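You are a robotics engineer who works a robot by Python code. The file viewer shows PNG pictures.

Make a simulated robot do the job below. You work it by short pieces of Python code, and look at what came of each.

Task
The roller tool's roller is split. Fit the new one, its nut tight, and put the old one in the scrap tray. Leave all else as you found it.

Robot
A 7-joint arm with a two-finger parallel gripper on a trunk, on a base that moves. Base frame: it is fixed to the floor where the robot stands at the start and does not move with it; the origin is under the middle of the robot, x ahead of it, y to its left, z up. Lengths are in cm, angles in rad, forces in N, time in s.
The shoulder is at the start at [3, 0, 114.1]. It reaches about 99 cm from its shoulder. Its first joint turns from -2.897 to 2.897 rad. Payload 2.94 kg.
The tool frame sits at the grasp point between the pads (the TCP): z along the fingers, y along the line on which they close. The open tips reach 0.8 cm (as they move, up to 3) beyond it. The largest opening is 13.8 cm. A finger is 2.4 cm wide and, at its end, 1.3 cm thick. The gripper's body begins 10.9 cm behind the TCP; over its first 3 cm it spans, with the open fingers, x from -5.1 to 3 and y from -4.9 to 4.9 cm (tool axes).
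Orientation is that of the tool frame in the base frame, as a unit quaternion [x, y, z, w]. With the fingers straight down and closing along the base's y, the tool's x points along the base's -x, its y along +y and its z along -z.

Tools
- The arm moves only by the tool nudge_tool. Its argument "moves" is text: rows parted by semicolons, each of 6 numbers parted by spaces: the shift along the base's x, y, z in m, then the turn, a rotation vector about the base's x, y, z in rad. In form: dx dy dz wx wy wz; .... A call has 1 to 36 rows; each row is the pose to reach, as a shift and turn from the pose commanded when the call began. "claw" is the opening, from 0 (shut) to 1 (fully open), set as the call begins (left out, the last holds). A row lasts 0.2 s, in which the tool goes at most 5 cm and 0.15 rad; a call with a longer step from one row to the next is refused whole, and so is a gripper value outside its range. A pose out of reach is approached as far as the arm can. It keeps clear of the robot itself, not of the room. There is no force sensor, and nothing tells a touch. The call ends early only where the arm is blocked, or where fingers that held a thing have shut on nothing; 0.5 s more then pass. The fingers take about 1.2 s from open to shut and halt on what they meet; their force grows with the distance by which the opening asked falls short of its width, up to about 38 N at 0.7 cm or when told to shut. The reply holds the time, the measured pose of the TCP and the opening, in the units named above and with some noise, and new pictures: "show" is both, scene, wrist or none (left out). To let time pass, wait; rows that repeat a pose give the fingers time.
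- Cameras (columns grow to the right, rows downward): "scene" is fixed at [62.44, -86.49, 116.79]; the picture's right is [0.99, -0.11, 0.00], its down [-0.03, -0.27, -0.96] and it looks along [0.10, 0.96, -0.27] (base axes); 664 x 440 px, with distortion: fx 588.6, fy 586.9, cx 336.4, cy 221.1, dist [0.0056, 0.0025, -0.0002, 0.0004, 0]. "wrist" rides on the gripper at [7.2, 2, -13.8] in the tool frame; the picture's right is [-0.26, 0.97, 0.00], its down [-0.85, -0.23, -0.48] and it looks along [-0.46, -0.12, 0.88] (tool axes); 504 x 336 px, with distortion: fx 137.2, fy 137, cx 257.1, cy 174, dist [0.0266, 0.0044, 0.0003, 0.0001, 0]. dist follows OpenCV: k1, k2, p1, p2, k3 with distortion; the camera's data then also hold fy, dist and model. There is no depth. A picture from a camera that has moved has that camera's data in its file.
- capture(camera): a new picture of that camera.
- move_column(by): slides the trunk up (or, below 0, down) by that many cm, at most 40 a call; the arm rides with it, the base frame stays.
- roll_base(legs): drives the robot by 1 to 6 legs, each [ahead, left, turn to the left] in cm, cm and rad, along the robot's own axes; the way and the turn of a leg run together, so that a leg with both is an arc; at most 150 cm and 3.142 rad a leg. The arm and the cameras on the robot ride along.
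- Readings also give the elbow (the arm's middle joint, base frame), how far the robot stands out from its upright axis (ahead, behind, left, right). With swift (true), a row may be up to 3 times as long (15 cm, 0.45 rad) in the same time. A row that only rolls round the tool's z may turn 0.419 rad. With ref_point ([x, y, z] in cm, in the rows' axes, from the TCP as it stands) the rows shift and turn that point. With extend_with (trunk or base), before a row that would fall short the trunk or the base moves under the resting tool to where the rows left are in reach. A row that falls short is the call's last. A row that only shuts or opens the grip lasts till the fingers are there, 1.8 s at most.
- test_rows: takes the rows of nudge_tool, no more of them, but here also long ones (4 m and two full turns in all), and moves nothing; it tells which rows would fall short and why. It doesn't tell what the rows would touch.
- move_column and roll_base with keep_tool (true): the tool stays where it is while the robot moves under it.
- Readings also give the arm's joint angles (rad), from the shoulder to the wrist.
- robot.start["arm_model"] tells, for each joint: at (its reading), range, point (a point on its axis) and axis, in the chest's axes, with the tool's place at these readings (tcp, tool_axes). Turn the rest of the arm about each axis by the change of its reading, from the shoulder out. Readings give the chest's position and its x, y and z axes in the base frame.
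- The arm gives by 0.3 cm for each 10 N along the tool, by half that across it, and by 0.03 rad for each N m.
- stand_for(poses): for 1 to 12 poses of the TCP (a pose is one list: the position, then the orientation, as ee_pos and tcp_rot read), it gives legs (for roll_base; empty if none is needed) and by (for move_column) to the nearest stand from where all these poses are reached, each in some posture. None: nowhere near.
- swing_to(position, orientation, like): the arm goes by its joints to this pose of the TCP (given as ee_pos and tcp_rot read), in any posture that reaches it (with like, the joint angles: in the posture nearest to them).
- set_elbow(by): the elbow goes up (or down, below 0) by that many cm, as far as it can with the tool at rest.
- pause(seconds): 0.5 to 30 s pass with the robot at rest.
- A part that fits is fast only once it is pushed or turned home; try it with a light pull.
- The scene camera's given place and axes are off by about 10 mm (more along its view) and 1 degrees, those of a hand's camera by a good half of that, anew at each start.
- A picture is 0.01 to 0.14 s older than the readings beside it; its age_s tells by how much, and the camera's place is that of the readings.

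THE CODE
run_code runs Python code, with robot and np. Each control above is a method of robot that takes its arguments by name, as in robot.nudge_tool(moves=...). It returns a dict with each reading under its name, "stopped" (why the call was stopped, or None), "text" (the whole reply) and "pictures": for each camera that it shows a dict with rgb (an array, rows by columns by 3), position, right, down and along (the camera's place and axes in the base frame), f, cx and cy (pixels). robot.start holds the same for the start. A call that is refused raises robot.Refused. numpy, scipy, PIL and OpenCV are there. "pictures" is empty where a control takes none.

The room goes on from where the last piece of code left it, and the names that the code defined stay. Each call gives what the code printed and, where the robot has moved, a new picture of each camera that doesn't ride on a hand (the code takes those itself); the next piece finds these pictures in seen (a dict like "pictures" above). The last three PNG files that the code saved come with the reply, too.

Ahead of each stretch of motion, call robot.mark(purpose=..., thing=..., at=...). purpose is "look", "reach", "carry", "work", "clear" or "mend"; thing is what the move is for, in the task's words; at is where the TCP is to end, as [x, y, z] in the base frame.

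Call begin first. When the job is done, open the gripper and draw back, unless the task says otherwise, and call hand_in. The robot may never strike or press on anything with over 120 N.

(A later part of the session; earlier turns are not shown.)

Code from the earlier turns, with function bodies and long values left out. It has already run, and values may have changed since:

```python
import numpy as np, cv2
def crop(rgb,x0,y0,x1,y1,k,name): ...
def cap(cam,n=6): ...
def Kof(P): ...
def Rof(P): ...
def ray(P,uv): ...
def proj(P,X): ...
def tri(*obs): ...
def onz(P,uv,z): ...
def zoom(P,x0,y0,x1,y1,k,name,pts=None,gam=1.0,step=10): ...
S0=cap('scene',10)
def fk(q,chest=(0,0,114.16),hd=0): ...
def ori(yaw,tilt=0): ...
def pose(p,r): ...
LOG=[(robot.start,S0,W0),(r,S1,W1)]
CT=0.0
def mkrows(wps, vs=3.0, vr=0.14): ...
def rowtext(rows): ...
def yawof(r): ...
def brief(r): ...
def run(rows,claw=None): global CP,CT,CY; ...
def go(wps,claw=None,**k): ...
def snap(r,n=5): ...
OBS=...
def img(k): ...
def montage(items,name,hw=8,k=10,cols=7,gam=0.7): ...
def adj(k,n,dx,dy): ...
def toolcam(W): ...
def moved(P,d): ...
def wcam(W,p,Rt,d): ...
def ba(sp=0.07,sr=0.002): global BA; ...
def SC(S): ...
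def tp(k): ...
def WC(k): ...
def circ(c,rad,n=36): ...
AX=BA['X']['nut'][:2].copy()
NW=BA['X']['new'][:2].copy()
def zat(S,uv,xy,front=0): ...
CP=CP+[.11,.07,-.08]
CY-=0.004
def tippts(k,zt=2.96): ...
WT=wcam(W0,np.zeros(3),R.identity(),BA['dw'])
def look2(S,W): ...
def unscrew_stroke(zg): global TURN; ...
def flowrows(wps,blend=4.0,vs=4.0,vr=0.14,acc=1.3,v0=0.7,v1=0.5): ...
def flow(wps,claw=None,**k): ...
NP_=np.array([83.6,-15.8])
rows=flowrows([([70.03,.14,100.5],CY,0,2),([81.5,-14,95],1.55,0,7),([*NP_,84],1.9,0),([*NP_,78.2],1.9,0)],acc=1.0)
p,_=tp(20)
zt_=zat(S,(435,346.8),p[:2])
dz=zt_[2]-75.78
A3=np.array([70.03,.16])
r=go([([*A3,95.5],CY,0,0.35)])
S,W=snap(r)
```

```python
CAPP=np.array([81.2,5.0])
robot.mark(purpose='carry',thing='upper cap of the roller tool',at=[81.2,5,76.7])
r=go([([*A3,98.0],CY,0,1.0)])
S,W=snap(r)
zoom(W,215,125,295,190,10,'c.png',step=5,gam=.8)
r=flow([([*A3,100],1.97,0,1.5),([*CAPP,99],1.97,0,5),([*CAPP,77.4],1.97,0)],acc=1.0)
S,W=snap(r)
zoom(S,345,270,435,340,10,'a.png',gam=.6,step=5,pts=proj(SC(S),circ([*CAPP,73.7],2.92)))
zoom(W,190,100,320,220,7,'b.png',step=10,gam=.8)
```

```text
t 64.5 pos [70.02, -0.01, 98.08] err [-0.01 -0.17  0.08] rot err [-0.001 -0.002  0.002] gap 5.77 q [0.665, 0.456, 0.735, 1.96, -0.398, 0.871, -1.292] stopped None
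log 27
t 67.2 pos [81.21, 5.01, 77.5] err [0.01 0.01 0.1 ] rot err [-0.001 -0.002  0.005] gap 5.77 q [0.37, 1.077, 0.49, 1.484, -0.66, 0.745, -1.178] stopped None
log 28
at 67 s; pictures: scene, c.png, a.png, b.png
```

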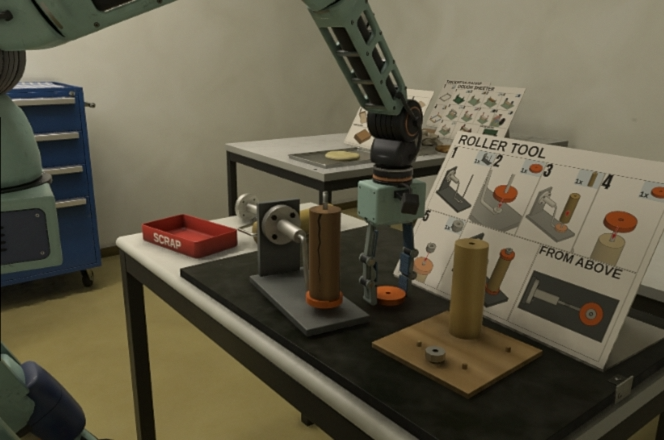

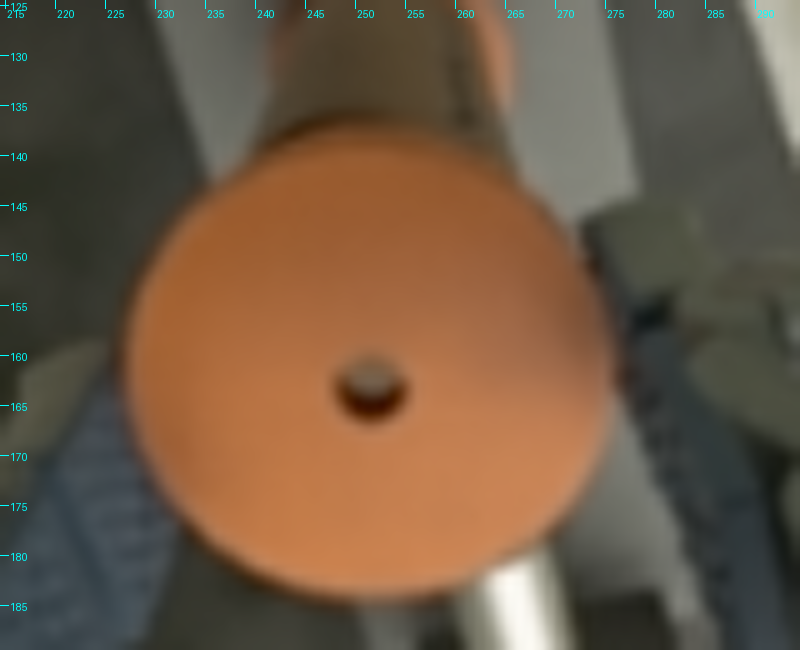

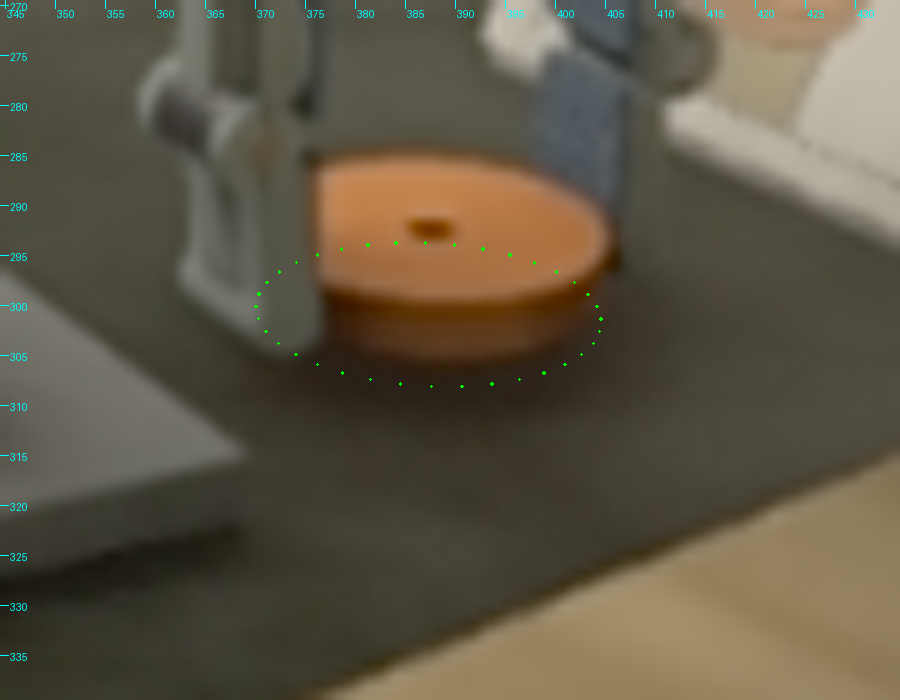

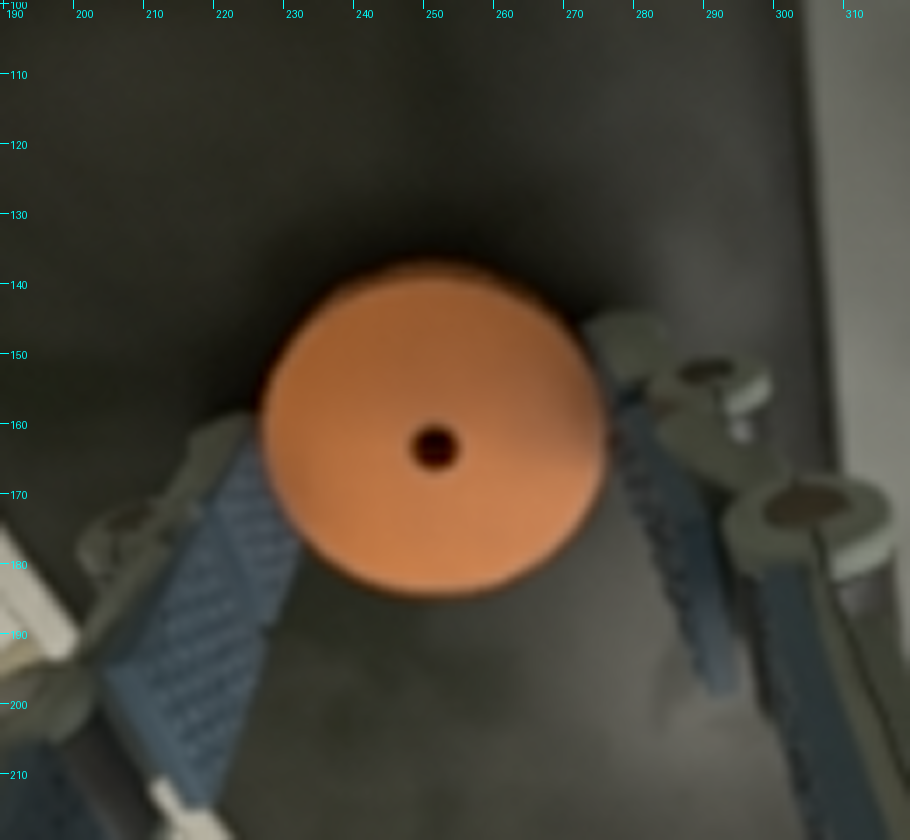

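```python
r=go([([*CAPP,76.7],CY,0,0.4)])
S,W=snap(r,4);CAPCMD=CP.copy();print(tp(len(LOG)-1)[0])
robot.mark(purpose='clear',thing='upper cap of the roller tool',at=[81.2,5,90])
r=go([(CP,CY,0)],claw=0.56)
S,W=snap(r,4)
zoom(S,345,270,435,340,8,'a.png',gam=.6,step=5,pts=proj(SC(S),circ([*CAPP,73.7],2.92)))
zoom(W,190,100,320,220,6,'b.png',step=10,gam=.8)
print('stand top',tri((SC(S0),(256.5,203.5)),(WC(1),(412,103.5)),(WC(3),(164.5,163.3))))
p,Rt=tp(1)
for uv in [(255,27),(245,12),(272,17)]:
    o,d=ray(SC(S0),uv);o=Rt.inv().apply(o-p);d=Rt.inv().apply(d);print('cam corner',o+d*(2-o[1])/d[1])
X=BA['X'];TC=np.mean([X[n] for n in('t1','t2','t3','t4')],0);d=X['t4']-X['t1']+X['t3']-X['t2'];TY=np.arctan2(d[1],d[0]);print(TC,TY,zat(S0,(196,257.5),X['t1'][:2]))
T0=0.85
def tcp_for(g,y,t,dz=1.2): return np.array(g)-ori(y,t).apply([0,0,dz])
G=tcp_for([*A3,88],1.97,T0);print(G)
rows=flowrows([([*CAPP,90],1.97,0),([79,6,103],1.97,0.25,6),(tcp_for([*A3,88],1.97,T0,12)+[0,0,6],1.97,0.7,5),(tcp_for([*A3,88],1.97,T0,6),1.97,T0),(G,1.97,T0)])
for q in rows: print(q[0],round(q[2],2))
print(robot.test_rows(moves=rowtext(rows+[(G+[0,0,19],1.97,T0),(np.array([55,25,102.]),2.2,0),(np.array([45,42,85.]),TY,T0-np.pi/2),(np.array([45,42,75.]),TY,T0-np.pi/2)]))['text'])
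```

```text
t 67.9 pos [81.31, 4.85, 76.72] err [ 0.11 -0.15  0.02] rot err [-0.003 -0.001  0.005] gap 5.77 q [0.368, 1.093, 0.483, 1.478, -0.663, 0.738, -1.178] stopped None
log 29
[81.3    4.845 76.679]
t 68.6 pos [81.31, 4.84, 76.71] err [ 0.11 -0.16  0.01] rot err [-0.003 -0.001  0.005] gap 7.74 q [0.368, 1.093, 0.483, 1.478, -0.663, 0.738, -1.178] stopped None
log 30
stand top (array([59.272, 15.83 , 88.452]), [0.16, 0.06, 0.15])
cam corner [  8.015   2.    -14.107]
cam corner [  9.188   2.    -15.714]
cam corner [  5.849   2.    -15.274]
[43.178 44.826 75.325] 2.363235742692611 [45.92  33.856 71.892]
[69.68   0.991 88.792]
[81.2   5.   77.96] 0.0
[81.2    5.    80.403] 0.0
[81.2   5.   83.96] 0.0
[81.169  5.014 87.773] 0.0
[80.898  5.137 91.462] 0.03
[80.381  5.372 94.838] 0.09
[79.811  5.628 98.132] 0.16
[ 78.713   5.971 100.978] 0.23
[ 76.656   6.45  102.484] 0.33
[ 74.092   6.97  102.575] 0.43
[ 71.464   7.49  102.347] 0.52
[ 68.884   7.949 101.987] 0.62
[ 67.255   7.613 100.098] 0.71
[67.396  6.404 96.973] 0.77
[67.991  4.993 93.748] 0.82
[68.724  3.255 91.021] 0.85
[69.367  1.731 89.498] 0.85
[69.68   0.991 88.792] 0.85
every row is in reach
at 69 s; pictures: scene, a.png, b.png
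```

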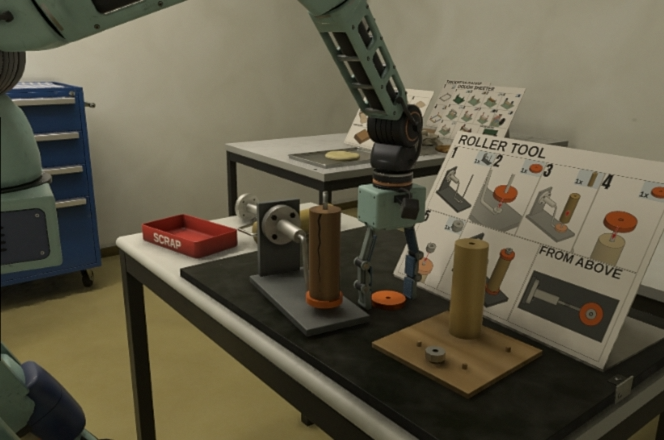

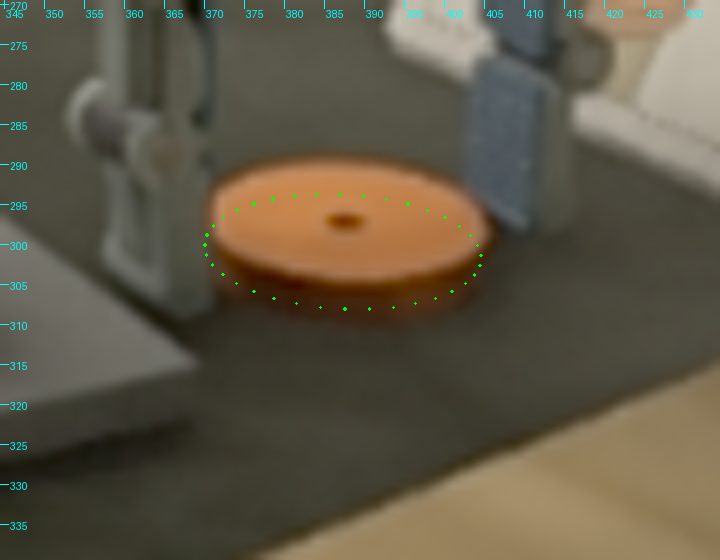

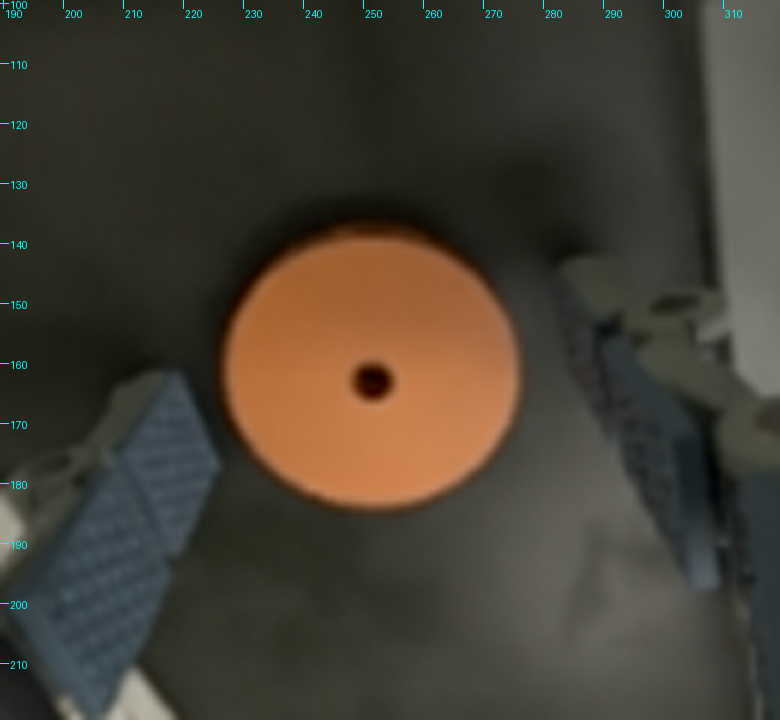

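```python
robot.mark(purpose='reach',thing='old roller',at=list(map(float,G)))
r=flow([([*CAPP,88],1.97,0),([79.5,6.5,100],1.97,0.25,6),(tcp_for([*A3,88],1.97,T0,10)+[0,0,5],1.97,0.68,5),(tcp_for([*A3,88],1.97,T0,5),1.97,T0),(G,1.97,T0)])
S,W=snap(r)
zoom(S,230,130,380,320,5,'a.png',gam=.7)
zoom(W,170,90,340,270,5,'b.png',gam=.8)
```

```text
t 72.2 pos [69.73, 0.87, 88.72] err [ 0.05  -0.121 -0.072] rot err [ 0.002  0.005 -0.002] gap 7.74 q [-0.148, 0.845, 0.312, 1.85, -1.068, 1.257, -0.384] stopped None
log 31
at 72 s; pictures: scene, a.png, b.png
```

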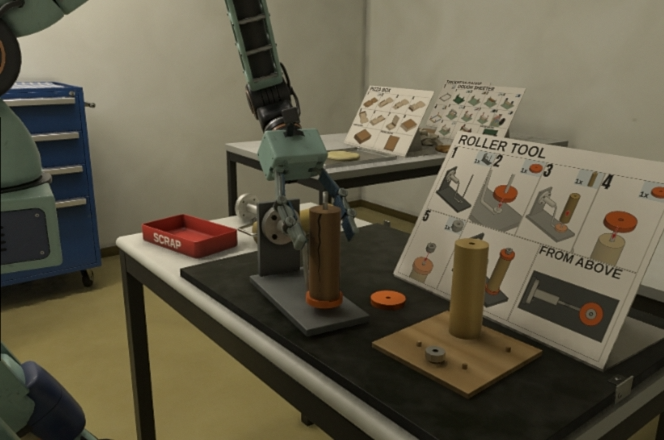

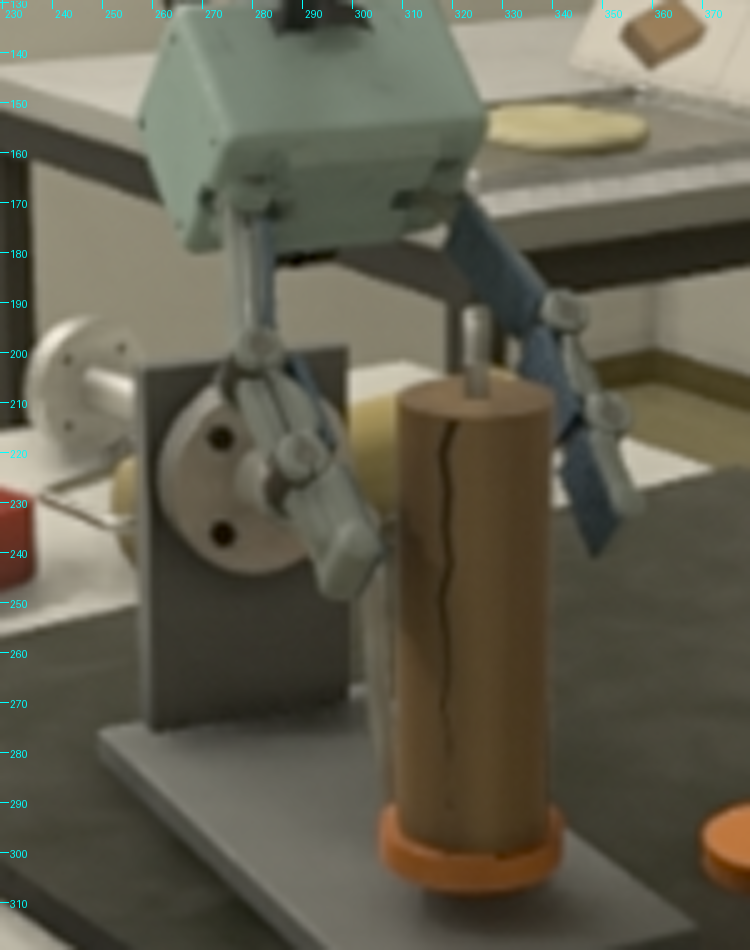

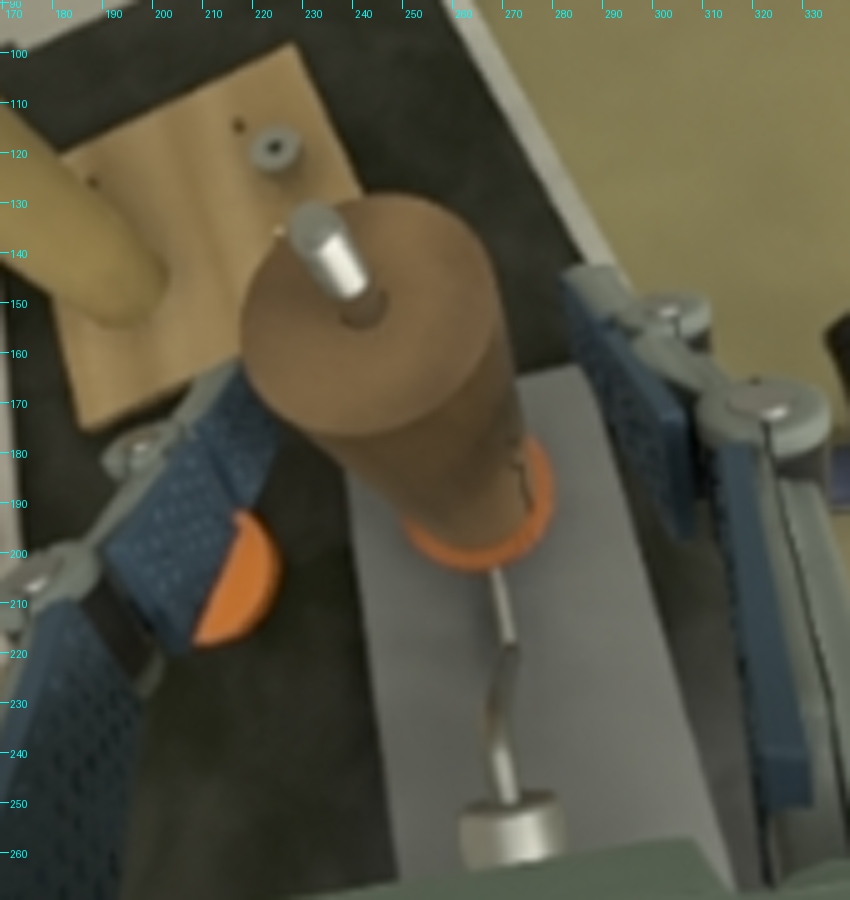

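```python
r=go([(CP,CY,CT)],claw=0)
robot.mark(purpose='work',thing='old roller',at=list(map(float,G+[0,0,19])))
r=go([(G+[0,0,0.6],CY,CT,0.3),(G+[0,0,1.3],CY,CT,0.7)])
S,W=snap(r)
zoom(S,230,130,380,320,5,'a.png',gam=.7)
zoom(W,170,90,340,270,4,'b.png',gam=.8)
```

```text
t 73.4 pos [69.66, 0.79, 88.85] err [-0.02  -0.201  0.058] rot err [ 0.002  0.003 -0.   ] gap 4.77 q [-0.147, 0.843, 0.312, 1.85, -1.068, 1.255, -0.384] stopped None
t 74.4 pos [69.66, 0.77, 90.14] err [-0.02  -0.221  0.048] rot err [0.004 0.005 0.002] gap 4.77 q [-0.143, 0.81, 0.319, 1.859, -1.052, 1.269, -0.405] stopped None
log 32
at 74 s; pictures: scene, a.png, b.png
```

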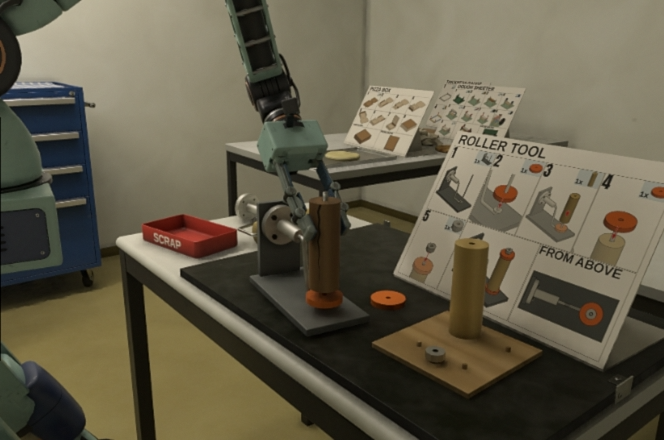

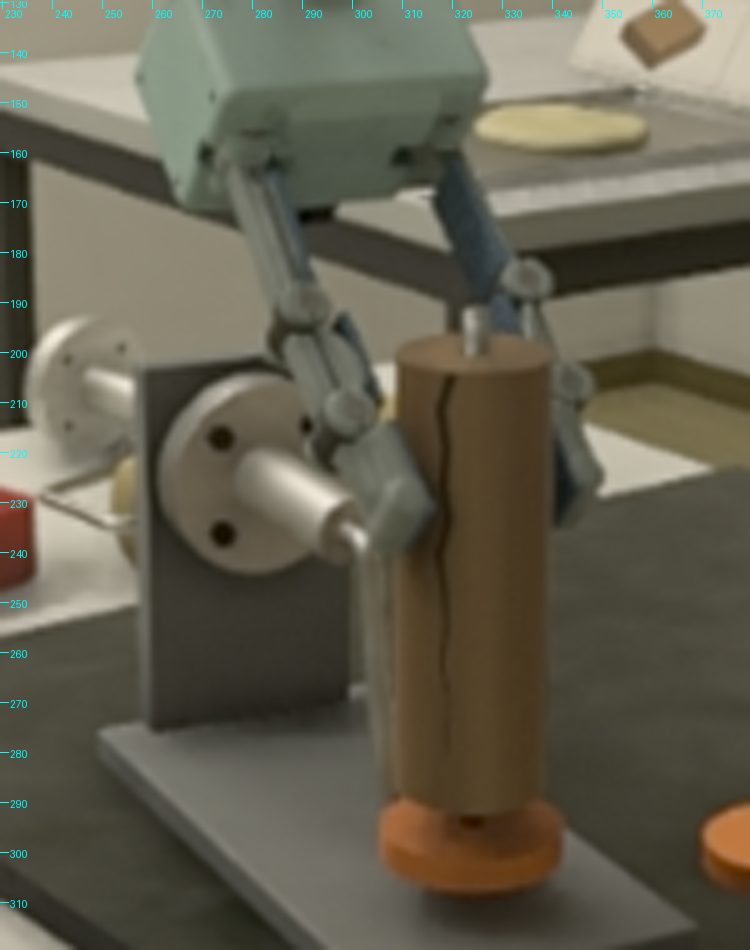

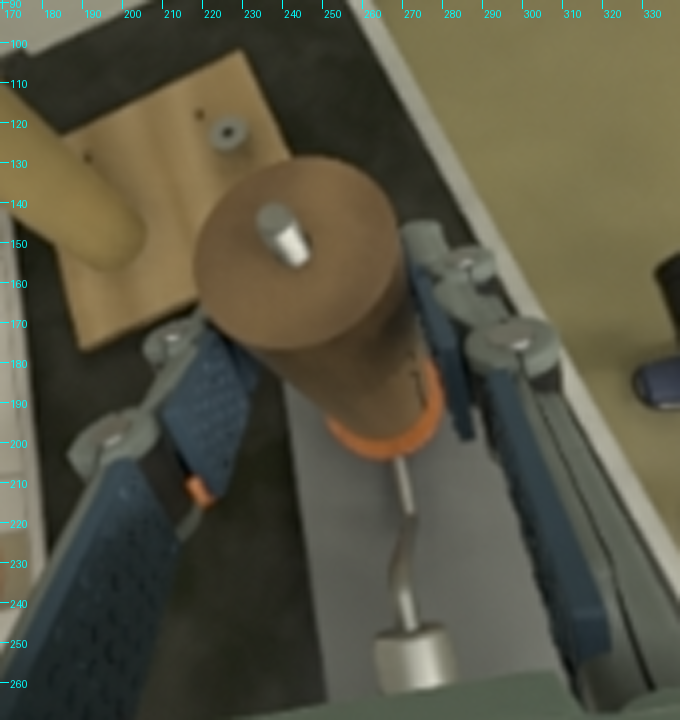

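```python
r=flow([(G+[0,0,18.6],CY,CT)],vs=2.0,acc=0.6)
S,W=snap(r)
zoom(S,260,60,380,320,4,'a.png',gam=.7)
zoom(W,170,90,340,270,4,'b.png',gam=.8)
```

```text
t 77.0 pos [69.59, 0.92, 107.53] err [-0.09  -0.071  0.138] rot err [-0.005  0.004 -0.001] gap 4.77 q [-0.082, 0.471, 0.4, 1.819, -0.904, 1.487, -0.716] stopped None
log 33
at 77 s; pictures: scene, a.png, b.png
```

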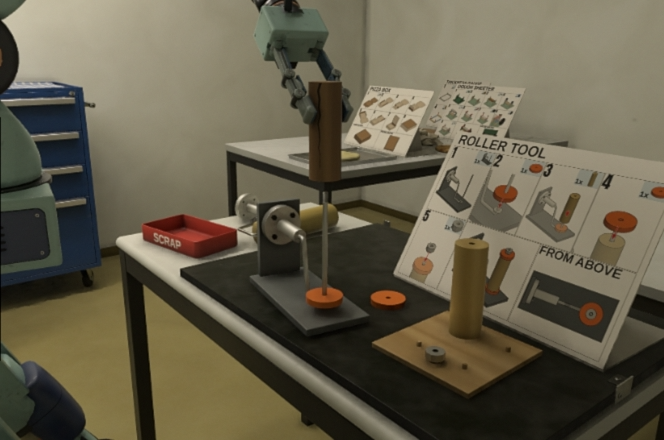

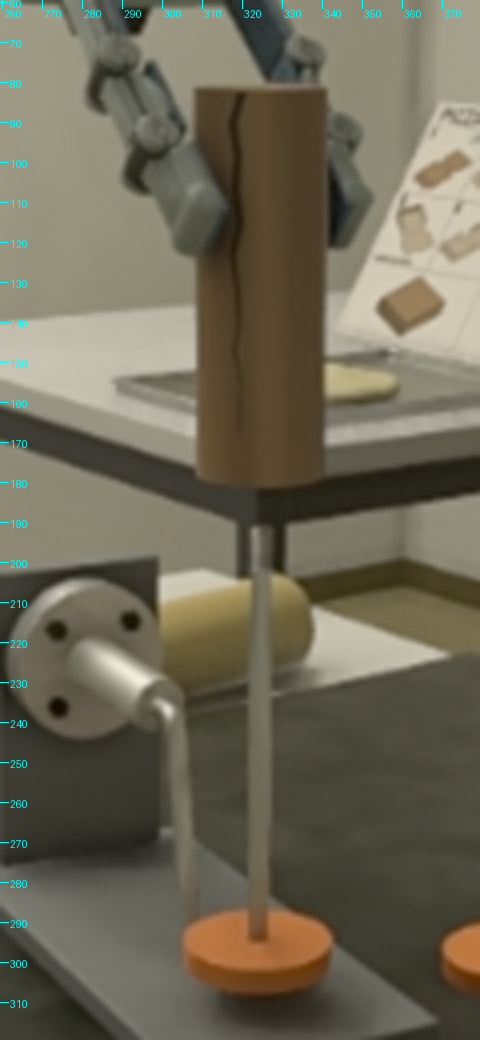

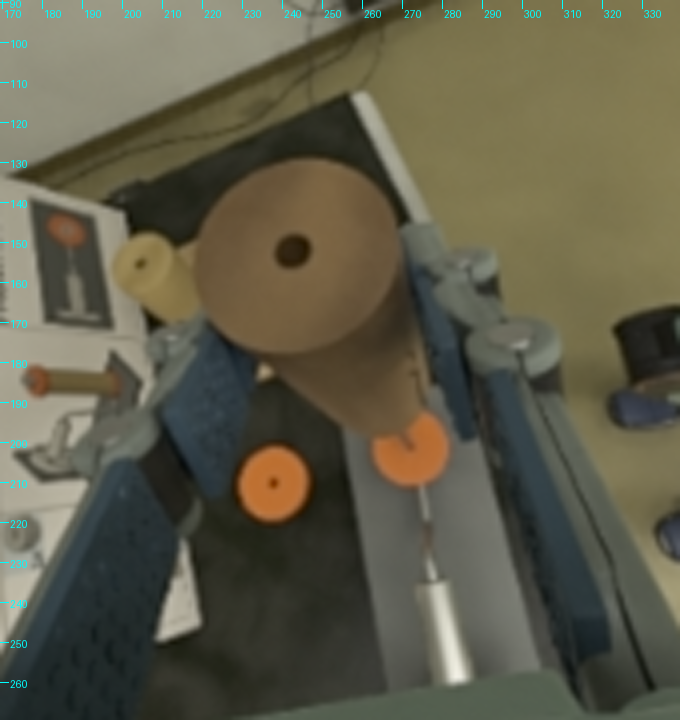

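```python
T1=T0-np.pi/2; u=np.array([np.cos(TY),np.sin(TY),0])
g=np.r_[TC[:2],0]-3.5*u
P1=tcp_for(g+[0,0,80.5],TY,T1)
rows=flowrows([([64,12,108],2.05,0.45,5),([49,36,98],2.3,-0.45,8),(P1+[0,0,6],TY,T1),(P1,TY,T1)],acc=1.0)
print(len(rows),robot.test_rows(moves=rowtext(rows))['text'])
robot.mark(purpose='carry',thing='old roller',at=list(map(float,P1-[0,0,5.8])))
r=run(rows)
S,W=snap(r)
tp4=[X[n] for n in('t1','t2','t3','t4')]
zoom(S,120,130,300,280,6,'a.png',gam=.7,pts=proj(SC(S),tp4))
zoom(W,150,60,370,270,5,'b.png',gam=.8,pts=proj(WC(-1),tp4))
```

```text
23 every row is in reach
t 82.2 pos [45.98, 41.8, 81.56] err [-0.254 -0.012  0.158] rot err [-0.005 -0.006  0.004] gap 4.77 q [0.021, 1.265, 0.869, 1.592, -0.222, 0.489, -1.426] stopped None
log 34
at 82 s; pictures: scene, a.png, b.png
```

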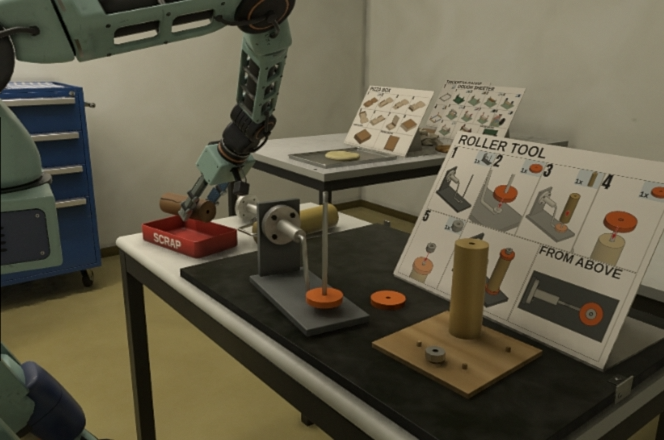

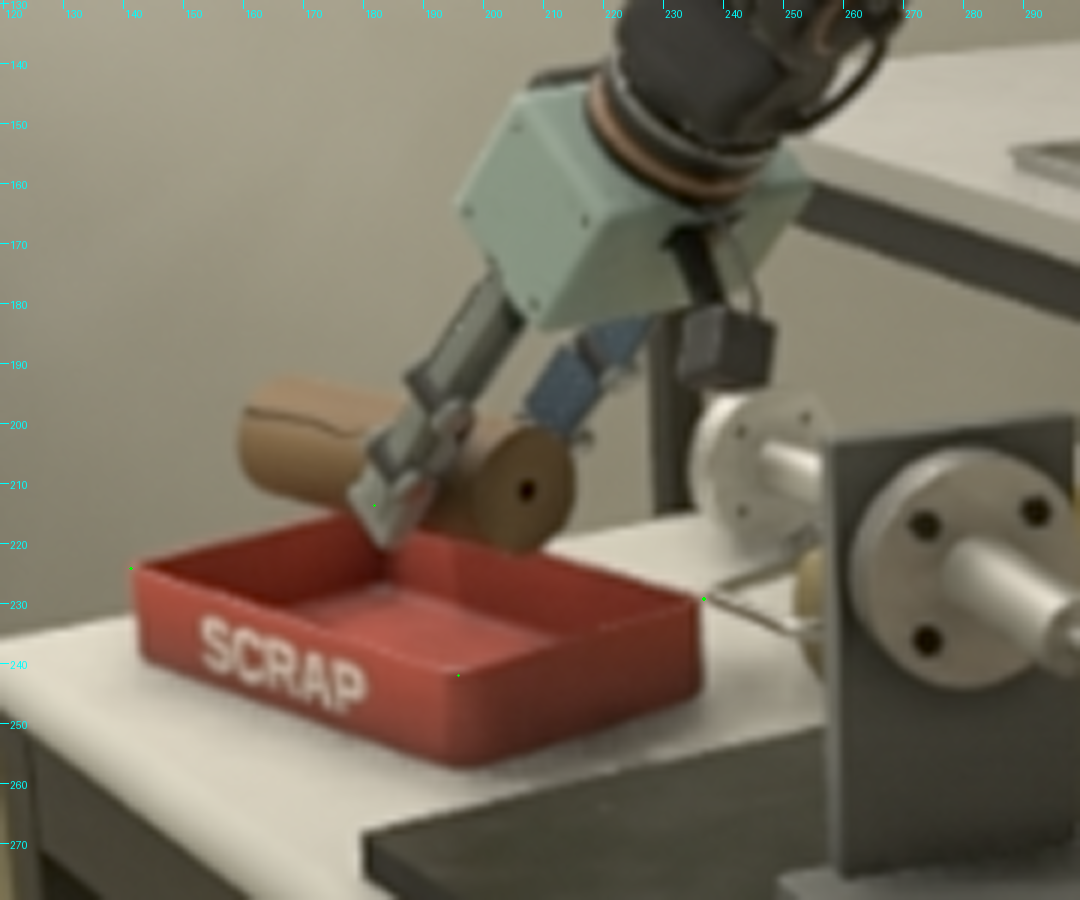

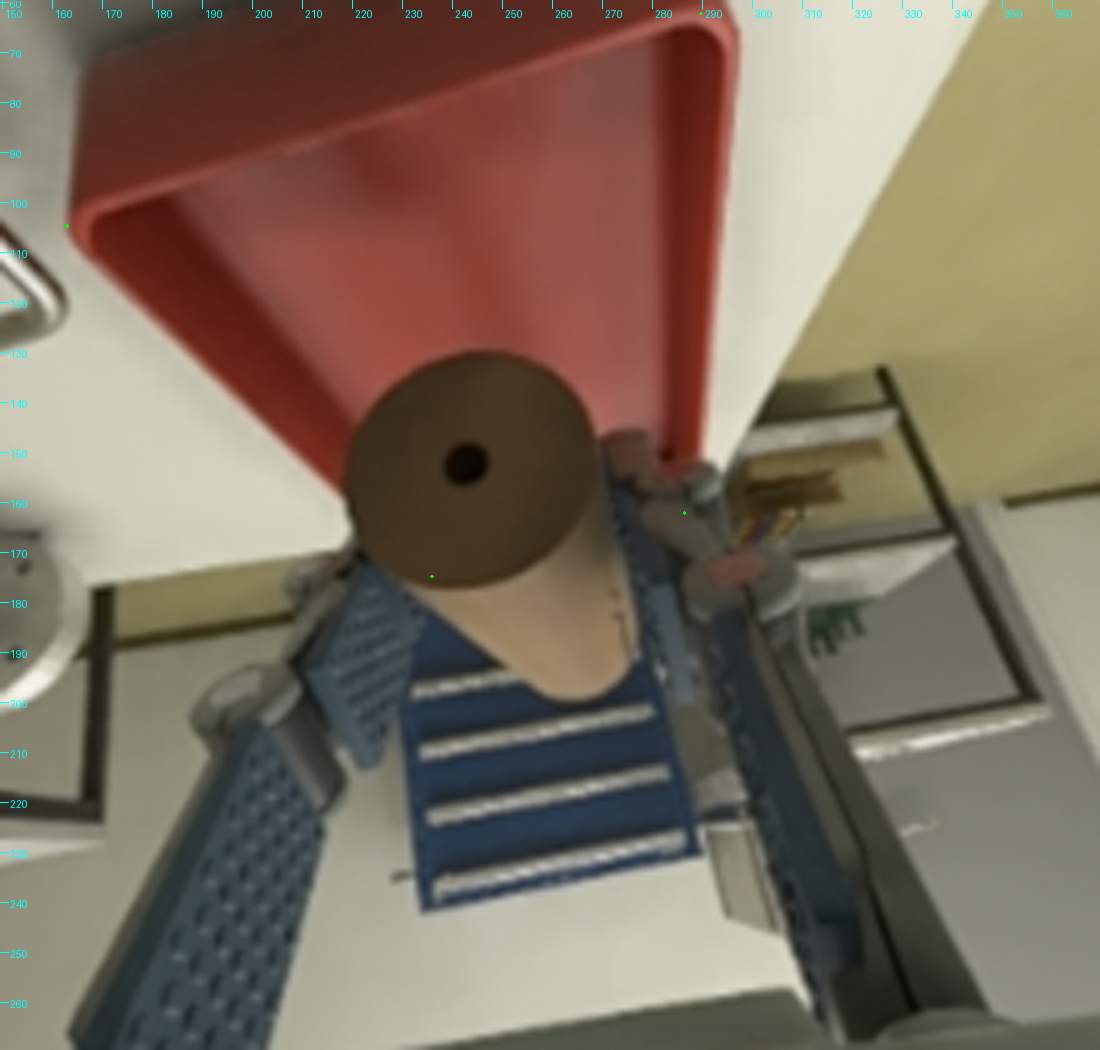

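```python
print('floor',zat(S,(183,227),X['t3'][:2],0.4))
P2=tcp_for(g+[0.2,0,74.5],TY,T1)
r=flow([(P2,TY,T1)],vs=1.6,acc=0.5,v1=0.25)
robot.mark(purpose='clear',thing='old roller',at=list(map(float,P2+[0,0,10])))
r=go([(CP,CY,CT)],claw=0.45)
S,W=snap(r,3)
zoom(S,120,130,300,280,5,'a.png',gam=.7)
zoom(W,150,60,370,270,4,'b.png',gam=.8)
```

```text
floor [40.346 55.323 72.061]
t 83.6 pos [46.43, 41.77, 75.7] err [-0.004 -0.042  0.298] rot err [0.01  0.004 0.004] gap 4.77 q [0.012, 1.407, 0.846, 1.511, -0.255, 0.463, -1.494] stopped None
t 84.1 pos [46.38, 41.88, 75.42] err [-0.054  0.068  0.018] rot err [ 0.001 -0.002  0.004] gap 6.17 q [0.002, 1.401, 0.838, 1.51, -0.257, 0.461, -1.485] stopped None
log 35
at 84 s; pictures: scene, a.png, b.png
```

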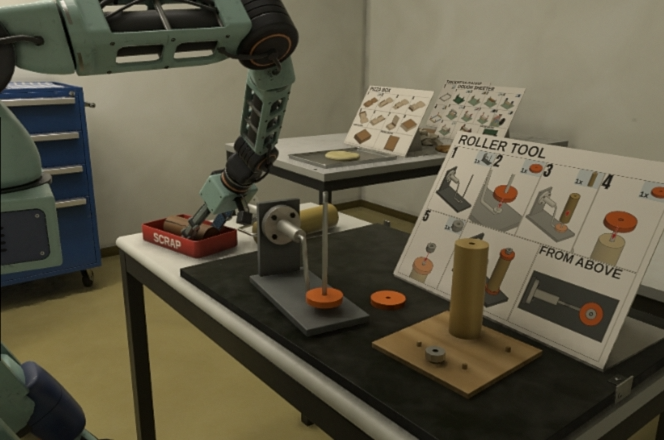

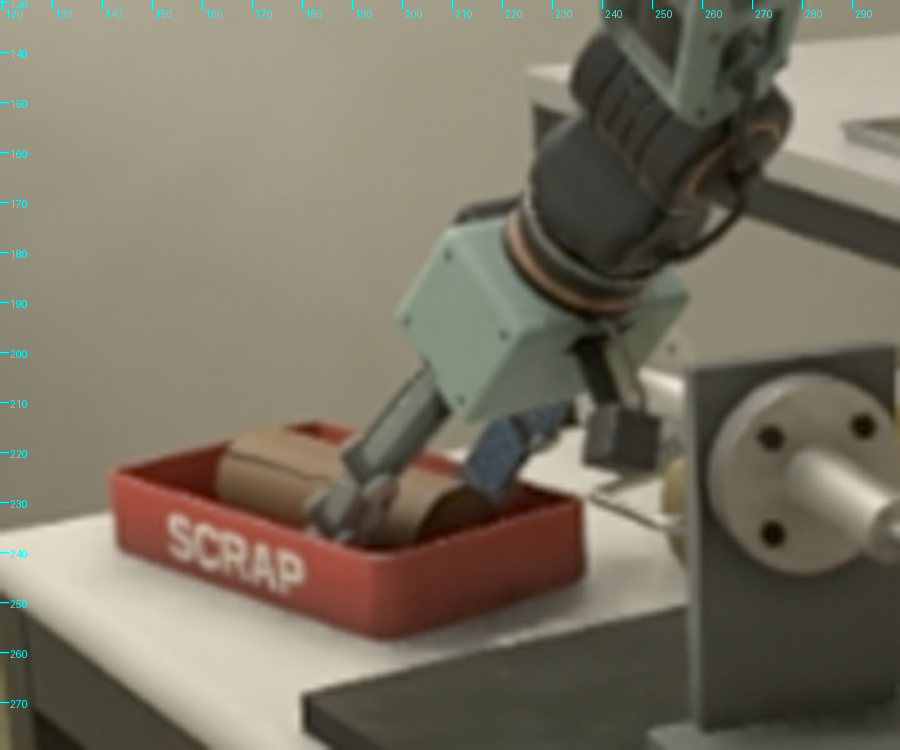

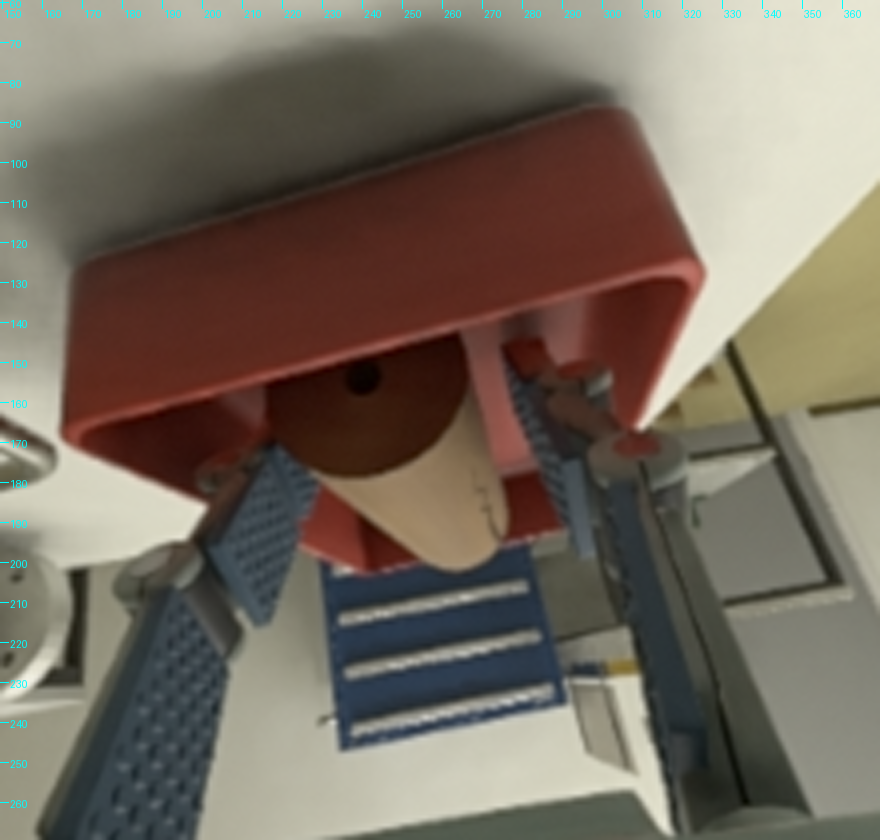

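```python
br=onz(SC(S0),(603,368.5),73.9);e=(br-X['shL']);e/=np.linalg.norm(e);o,d=ray(SC(S0),(458,131));top=o+d*((X['shL']-o)@e)/(d@e);print(br,top,top-X['shL'])
assert np.linalg.norm((top-X['shL'])[:2])>8
YN=3.0
N2=NW+[.03,.1]
rows=flowrows([(P2+[1,-1,13],TY,T1,5),([53,31,102],2.45,-0.35,8),([76,5,103],2.8,0,8),([*N2,101],YN,0,5),([*N2,92.5],YN,0)])
print(len(rows),robot.test_rows(moves=rowtext(rows))['text'])
robot.mark(purpose='reach',thing='new roller',at=[90.4,-8,87.6])
r=run(rows)
S,W=snap(r)
pts=np.vstack([circ([*NW,88.3],2.4),[[*NW,88.3]]])
zoom(S,430,190,520,280,8,'a.png',gam=.7,pts=proj(SC(S),np.vstack([pts,tippts(-1,2.88)])))
zoom(W,215,115,295,190,12,'b.png',step=5,pts=proj(WC(-1),pts))
```

```text
[105.907 -19.387  73.9  ] [97.889 24.828 99.645] [13.398  7.902 25.746]
27 every row is in reach
t 90.1 pos [90.39, -8.07, 92.61] err [ 0.001 -0.15   0.11 ] rot err [-0.    -0.    -0.001] gap 6.17 q [0.707, 1.028, 0.785, 1.199, -0.712, 1.183, -2.512] stopped None
log 36
at 90 s; pictures: scene, a.png, b.png
```

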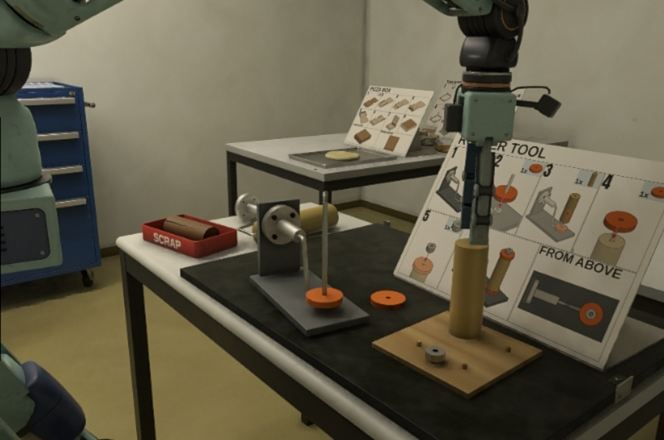

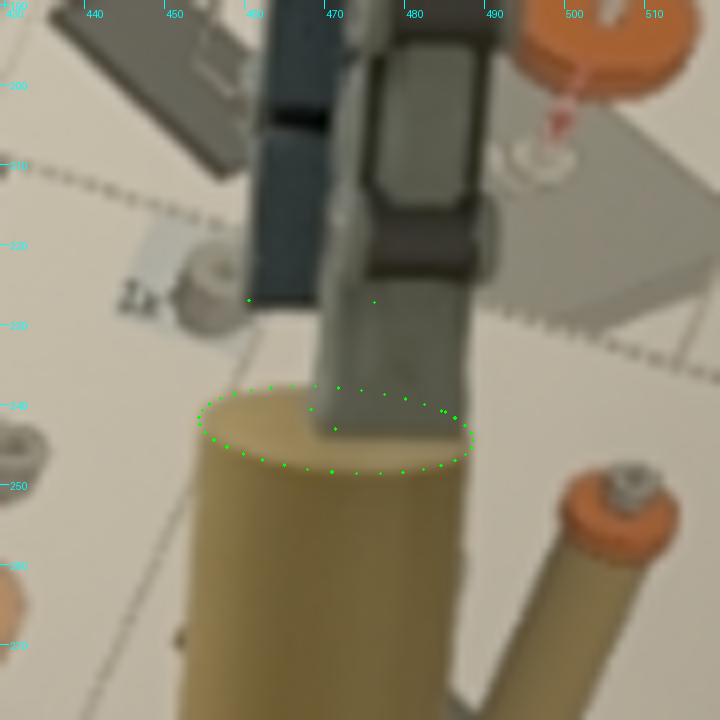

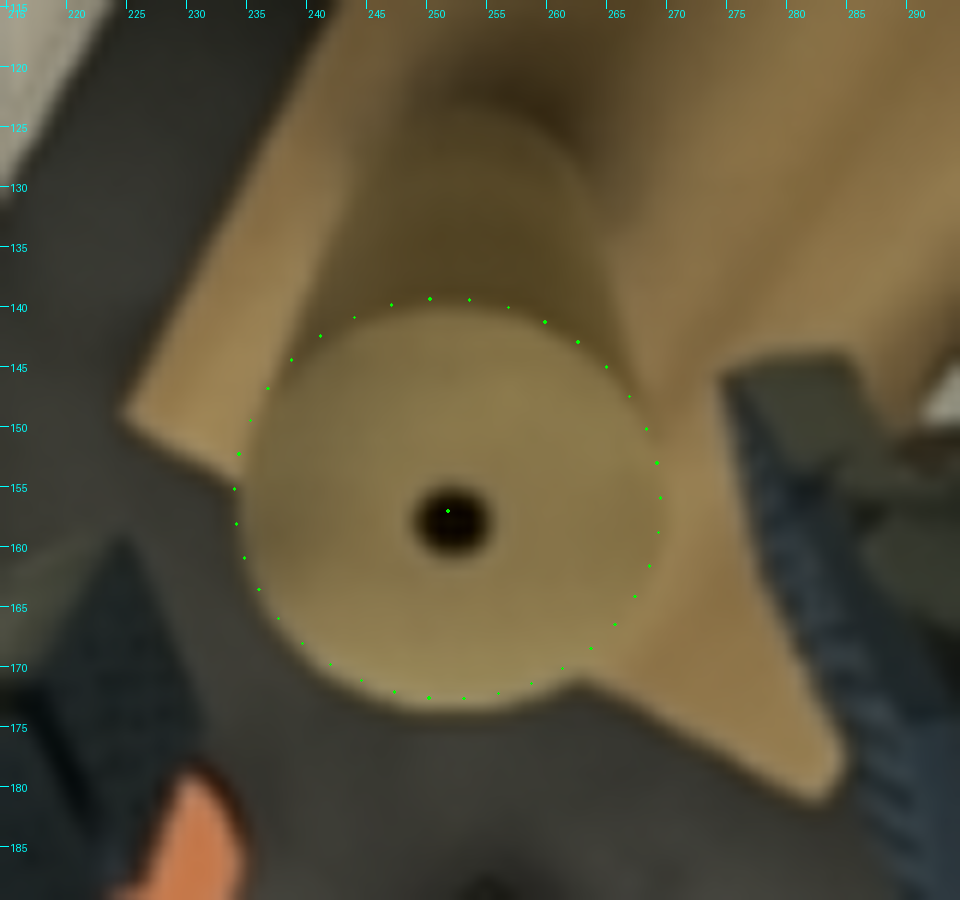

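```python
def blob(P,uv,rad,sign=-1):
    g=P['rgbf'].mean(2);uv=np.array(uv,float)
    for it in range(4):
        yy,xx=np.mgrid[int(uv[1])-12:int(uv[1])+13,int(uv[0])-12:int(uv[0])+13];d=np.hypot(xx-uv[0],yy-uv[1]);v=g[yy,xx]*sign
        bg=np.median(v[(d>rad)&(d<rad+1.5)]);pk=v[d<rad].max()
        w=np.clip((v-bg)/(pk-bg)-.2,0,.5)*(d<=rad);uv=np.array([(w*xx).sum(),(w*yy).sum()])/w.sum()
    return tuple(uv.round(2).tolist())
Sx=LOG[36][1]
OBS['S']['cap']=blob(Sx,(387.5,297),3.5);OBS['S']['nutB']=blob(Sx,(434.7,350.7),3.6)
OBS[36]={'new':blob(LOG[36][2],(252.2,158),5),'bL':(283.3,182)}
OBS[30]={'cap':blob(LOG[30][2],(251.6,163),5.5)}
OBS[22]={'nutB':blob(LOG[22][2],(251.6,164.3),5.5)}
OBS[33]={'cap':blob(LOG[33][2],(238,210.3),3),'new':blob(LOG[33][2],(204.8,155.3),3)}
OBS[31]={'nutB':blob(LOG[31][2],(224.5,119),2.6),'bF':(228.2,97.8),'bB':(185.8,176)}
OBS[4]={'nut':(252.3,164.9)}
it=[(Sx if k=='S' else img(k),f'{k} {n}',uv) for k in OBS for n,uv in OBS[k].items() if k in(36,30,22,33,31,4) or n in('cap','nutB')]
montage(it,'a.png')
zoom(LOG[36][2],150,60,370,270,4,'b.png',gam=.8,pts=proj(WC(36),[X[n] for n in ('bL','bF','bR','bB')]))
OBS[36].pop('bL')
ba()
```

```text
S {'bL': (-0.5, -0.3), 'bF': (0.1, 0.2), 'bR': (0.2, -0.2), 'sF': (-0.4, 0.4), 'sR': (0.5, -0.2), 'sL': (0.2, -0.2), 'nut': (0.0, 0.0), 'new': (0.0, -0.1), 'matL': (-0.1, -0.2), 'shL': (-0.6, 0.2), 't1': (0.5, -0.2), 't2': (0.4, 0.4), 't3': (0.0, -0.1), 't4': (-0.1, 0.0), 'cap': (0.3, 0.1), 'nutB': (-0.2, -0.1)}
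0 {'bL': (0.0, 0.5), 'bF': (0.1, 0.0), 'bR': (-0.2, -0.5), 'bB': (-0.0, -0.3), 'sF': (0.2, 0.4), 'sR': (-0.3, -0.2), 'nut': (-0.1, 0.0), 'matL': (0.0, -0.3), 'shL': (0.1, 0.2), 't1': (-0.3, -0.6), 't2': (0.5, 0.3)}
1 {'bL': (-0.2, 0.2), 'bF': (-0.1, -0.1), 'bR': (0.0, -0.4), 'bB': (0.1, -0.2), 'sF': (0.1, -0.0), 'sR': (0.1, -0.4), 'sL': (0.2, 0.0), 'new': (0.1, -0.1), 'matL': (-0.1, 0.3), 'shL': (0.1, 0.1)}
2 {'bB': (-0.1, 0.0), 'sF': (0.7, -0.0), 'sL': (-0.2, 0.2), 'nut': (-0.0, -0.0), 'new': (-0.0, -0.0), 'shL': (0.1, 0.2)}
3 {'bL': (0.4, -0.2), 'bF': (-0.2, 0.1), 'bB': (-0.1, -0.2), 'sR': (-0.3, 0.2), 'nut': (-0.1, 0.0), 'new': (0.1, 0.0), 'matL': (0.1, 0.3), 'shL': (-0.0, -0.2), 't2': (0.2, 0.5), 't3': (0.0, 0.0), 't4': (-0.0, -0.1)}
36 {'new': (-0.0, -0.0)}
30 {'cap': (0.2, 0.1)}
22 {'nutB': (-0.1, -0.1)}
33 {'cap': (0.0, -0.0), 'new': (0.0, 0.1)}
31 {'nutB': (0.0, 0.0), 'bF': (-0.1, 0.2), 'bB': (0.0, -0.3)}
4 {'nut': (0.0, 0.0)}
S 0 1 1 [0.2 0.3]; S 0 -1 1 [-1.8  0.2]; S 0 -1 -1 [ 0.4 -0.6]; S 1 1 1 [0.5 0.1]; S 1 -1 1 [-0.1  0. ]; S 1 1 -1 [-0.5  0.4]; S 2 1 1 [-0.4 -0.1]; S 2 -1 1 [ 0.2 -0.2]; S 2 -1 -1 [0.3 0.2]; S 3 1 -1 [ 0.  -0.2]; S 3 -1 -1 [0.5 0.3]; S 3 -1 1 [-0.2  0.1]; W 0 1 -1 [-0.2  0.3]; W 0 -1 -1 [-0.3  0.2]; W 0 1 1 [-0.1 -0.3]; W 0 -1 1 [-0.1 -0.2]; W 2 1 -1 [0.2 0.1]; W 2 -1 -1 [-0.1  0.2]; W 2 1 1 [ 0.5 -0.2]; 
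cost 28.140023493293832 ds [-0.564  0.876  1.709 -0.016  0.005 -0.011] dw [0.447 0.304 0.862 0.001 0.01  0.01 ] 1.1468214675931325 0.04760417796737691 {5.5: np.float64(2.8440351789003704), 13.8: np.float64(0.7497047751631214)}
[[ 0.034 -0.031 -0.011  0.001  0.001 -0.001]
 [ 0.012  0.051  0.03   0.     0.    -0.   ]
 [-0.012 -0.012 -0.041 -0.001 -0.    -0.   ]
 [-0.053  0.015  0.068  0.    -0.    -0.   ]
 [ 0.005 -0.042  0.002 -0.    -0.     0.   ]
 [ 0.023 -0.014 -0.006 -0.    -0.     0.   ]
 [-0.036  0.014  0.007  0.     0.    -0.   ]
 [ 0.006 -0.005 -0.007  0.    -0.    -0.   ]
 [-0.018  0.012 -0.02   0.     0.001  0.   ]
 [ 0.039  0.011 -0.011  0.    -0.    -0.   ]]
bB [89.837 -0.27  74.416] [0.085 0.082 0.104]
bF [ 85.533 -24.074  74.42 ] [0.076 0.088 0.102]
bL [75.819 -9.976 74.411] [0.076 0.097 0.103]
bR [ 99.57  -14.424  74.416] [0.116 0.132 0.104]
cap [81.261  4.845 74.542] [0.071 0.111 0.155]
matL [44.142 23.995 73.537] [0.113 0.168 0.178]
new [90.296 -8.024 88.443] [0.051 0.049 0.089]
nut [69.977  0.092 94.259] [0.037 0.039 0.09 ]
nutB [ 83.538 -15.833  75.952] [0.065 0.092 0.115]
sF [66.749 -6.685 74.944] [0.074 0.094 0.115]
sL [57.772 15.527 74.939] [0.088 0.11  0.116]
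sR [76.899 -2.447 74.941] [0.079 0.097 0.115]
shL [84.45  16.842 74.091] [0.094 0.114 0.172]
t1 [46.105 34.015 75.538] [0.217 0.356 0.252]
t2 [54.17  41.933 75.538] [0.198 0.311 0.251]
t3 [40.4   55.38  75.538] [0.313 0.452 0.252]
t4 [32.449 47.339 75.538] [0.32  0.453 0.252]
at 90 s; pictures: a.png, b.png
```

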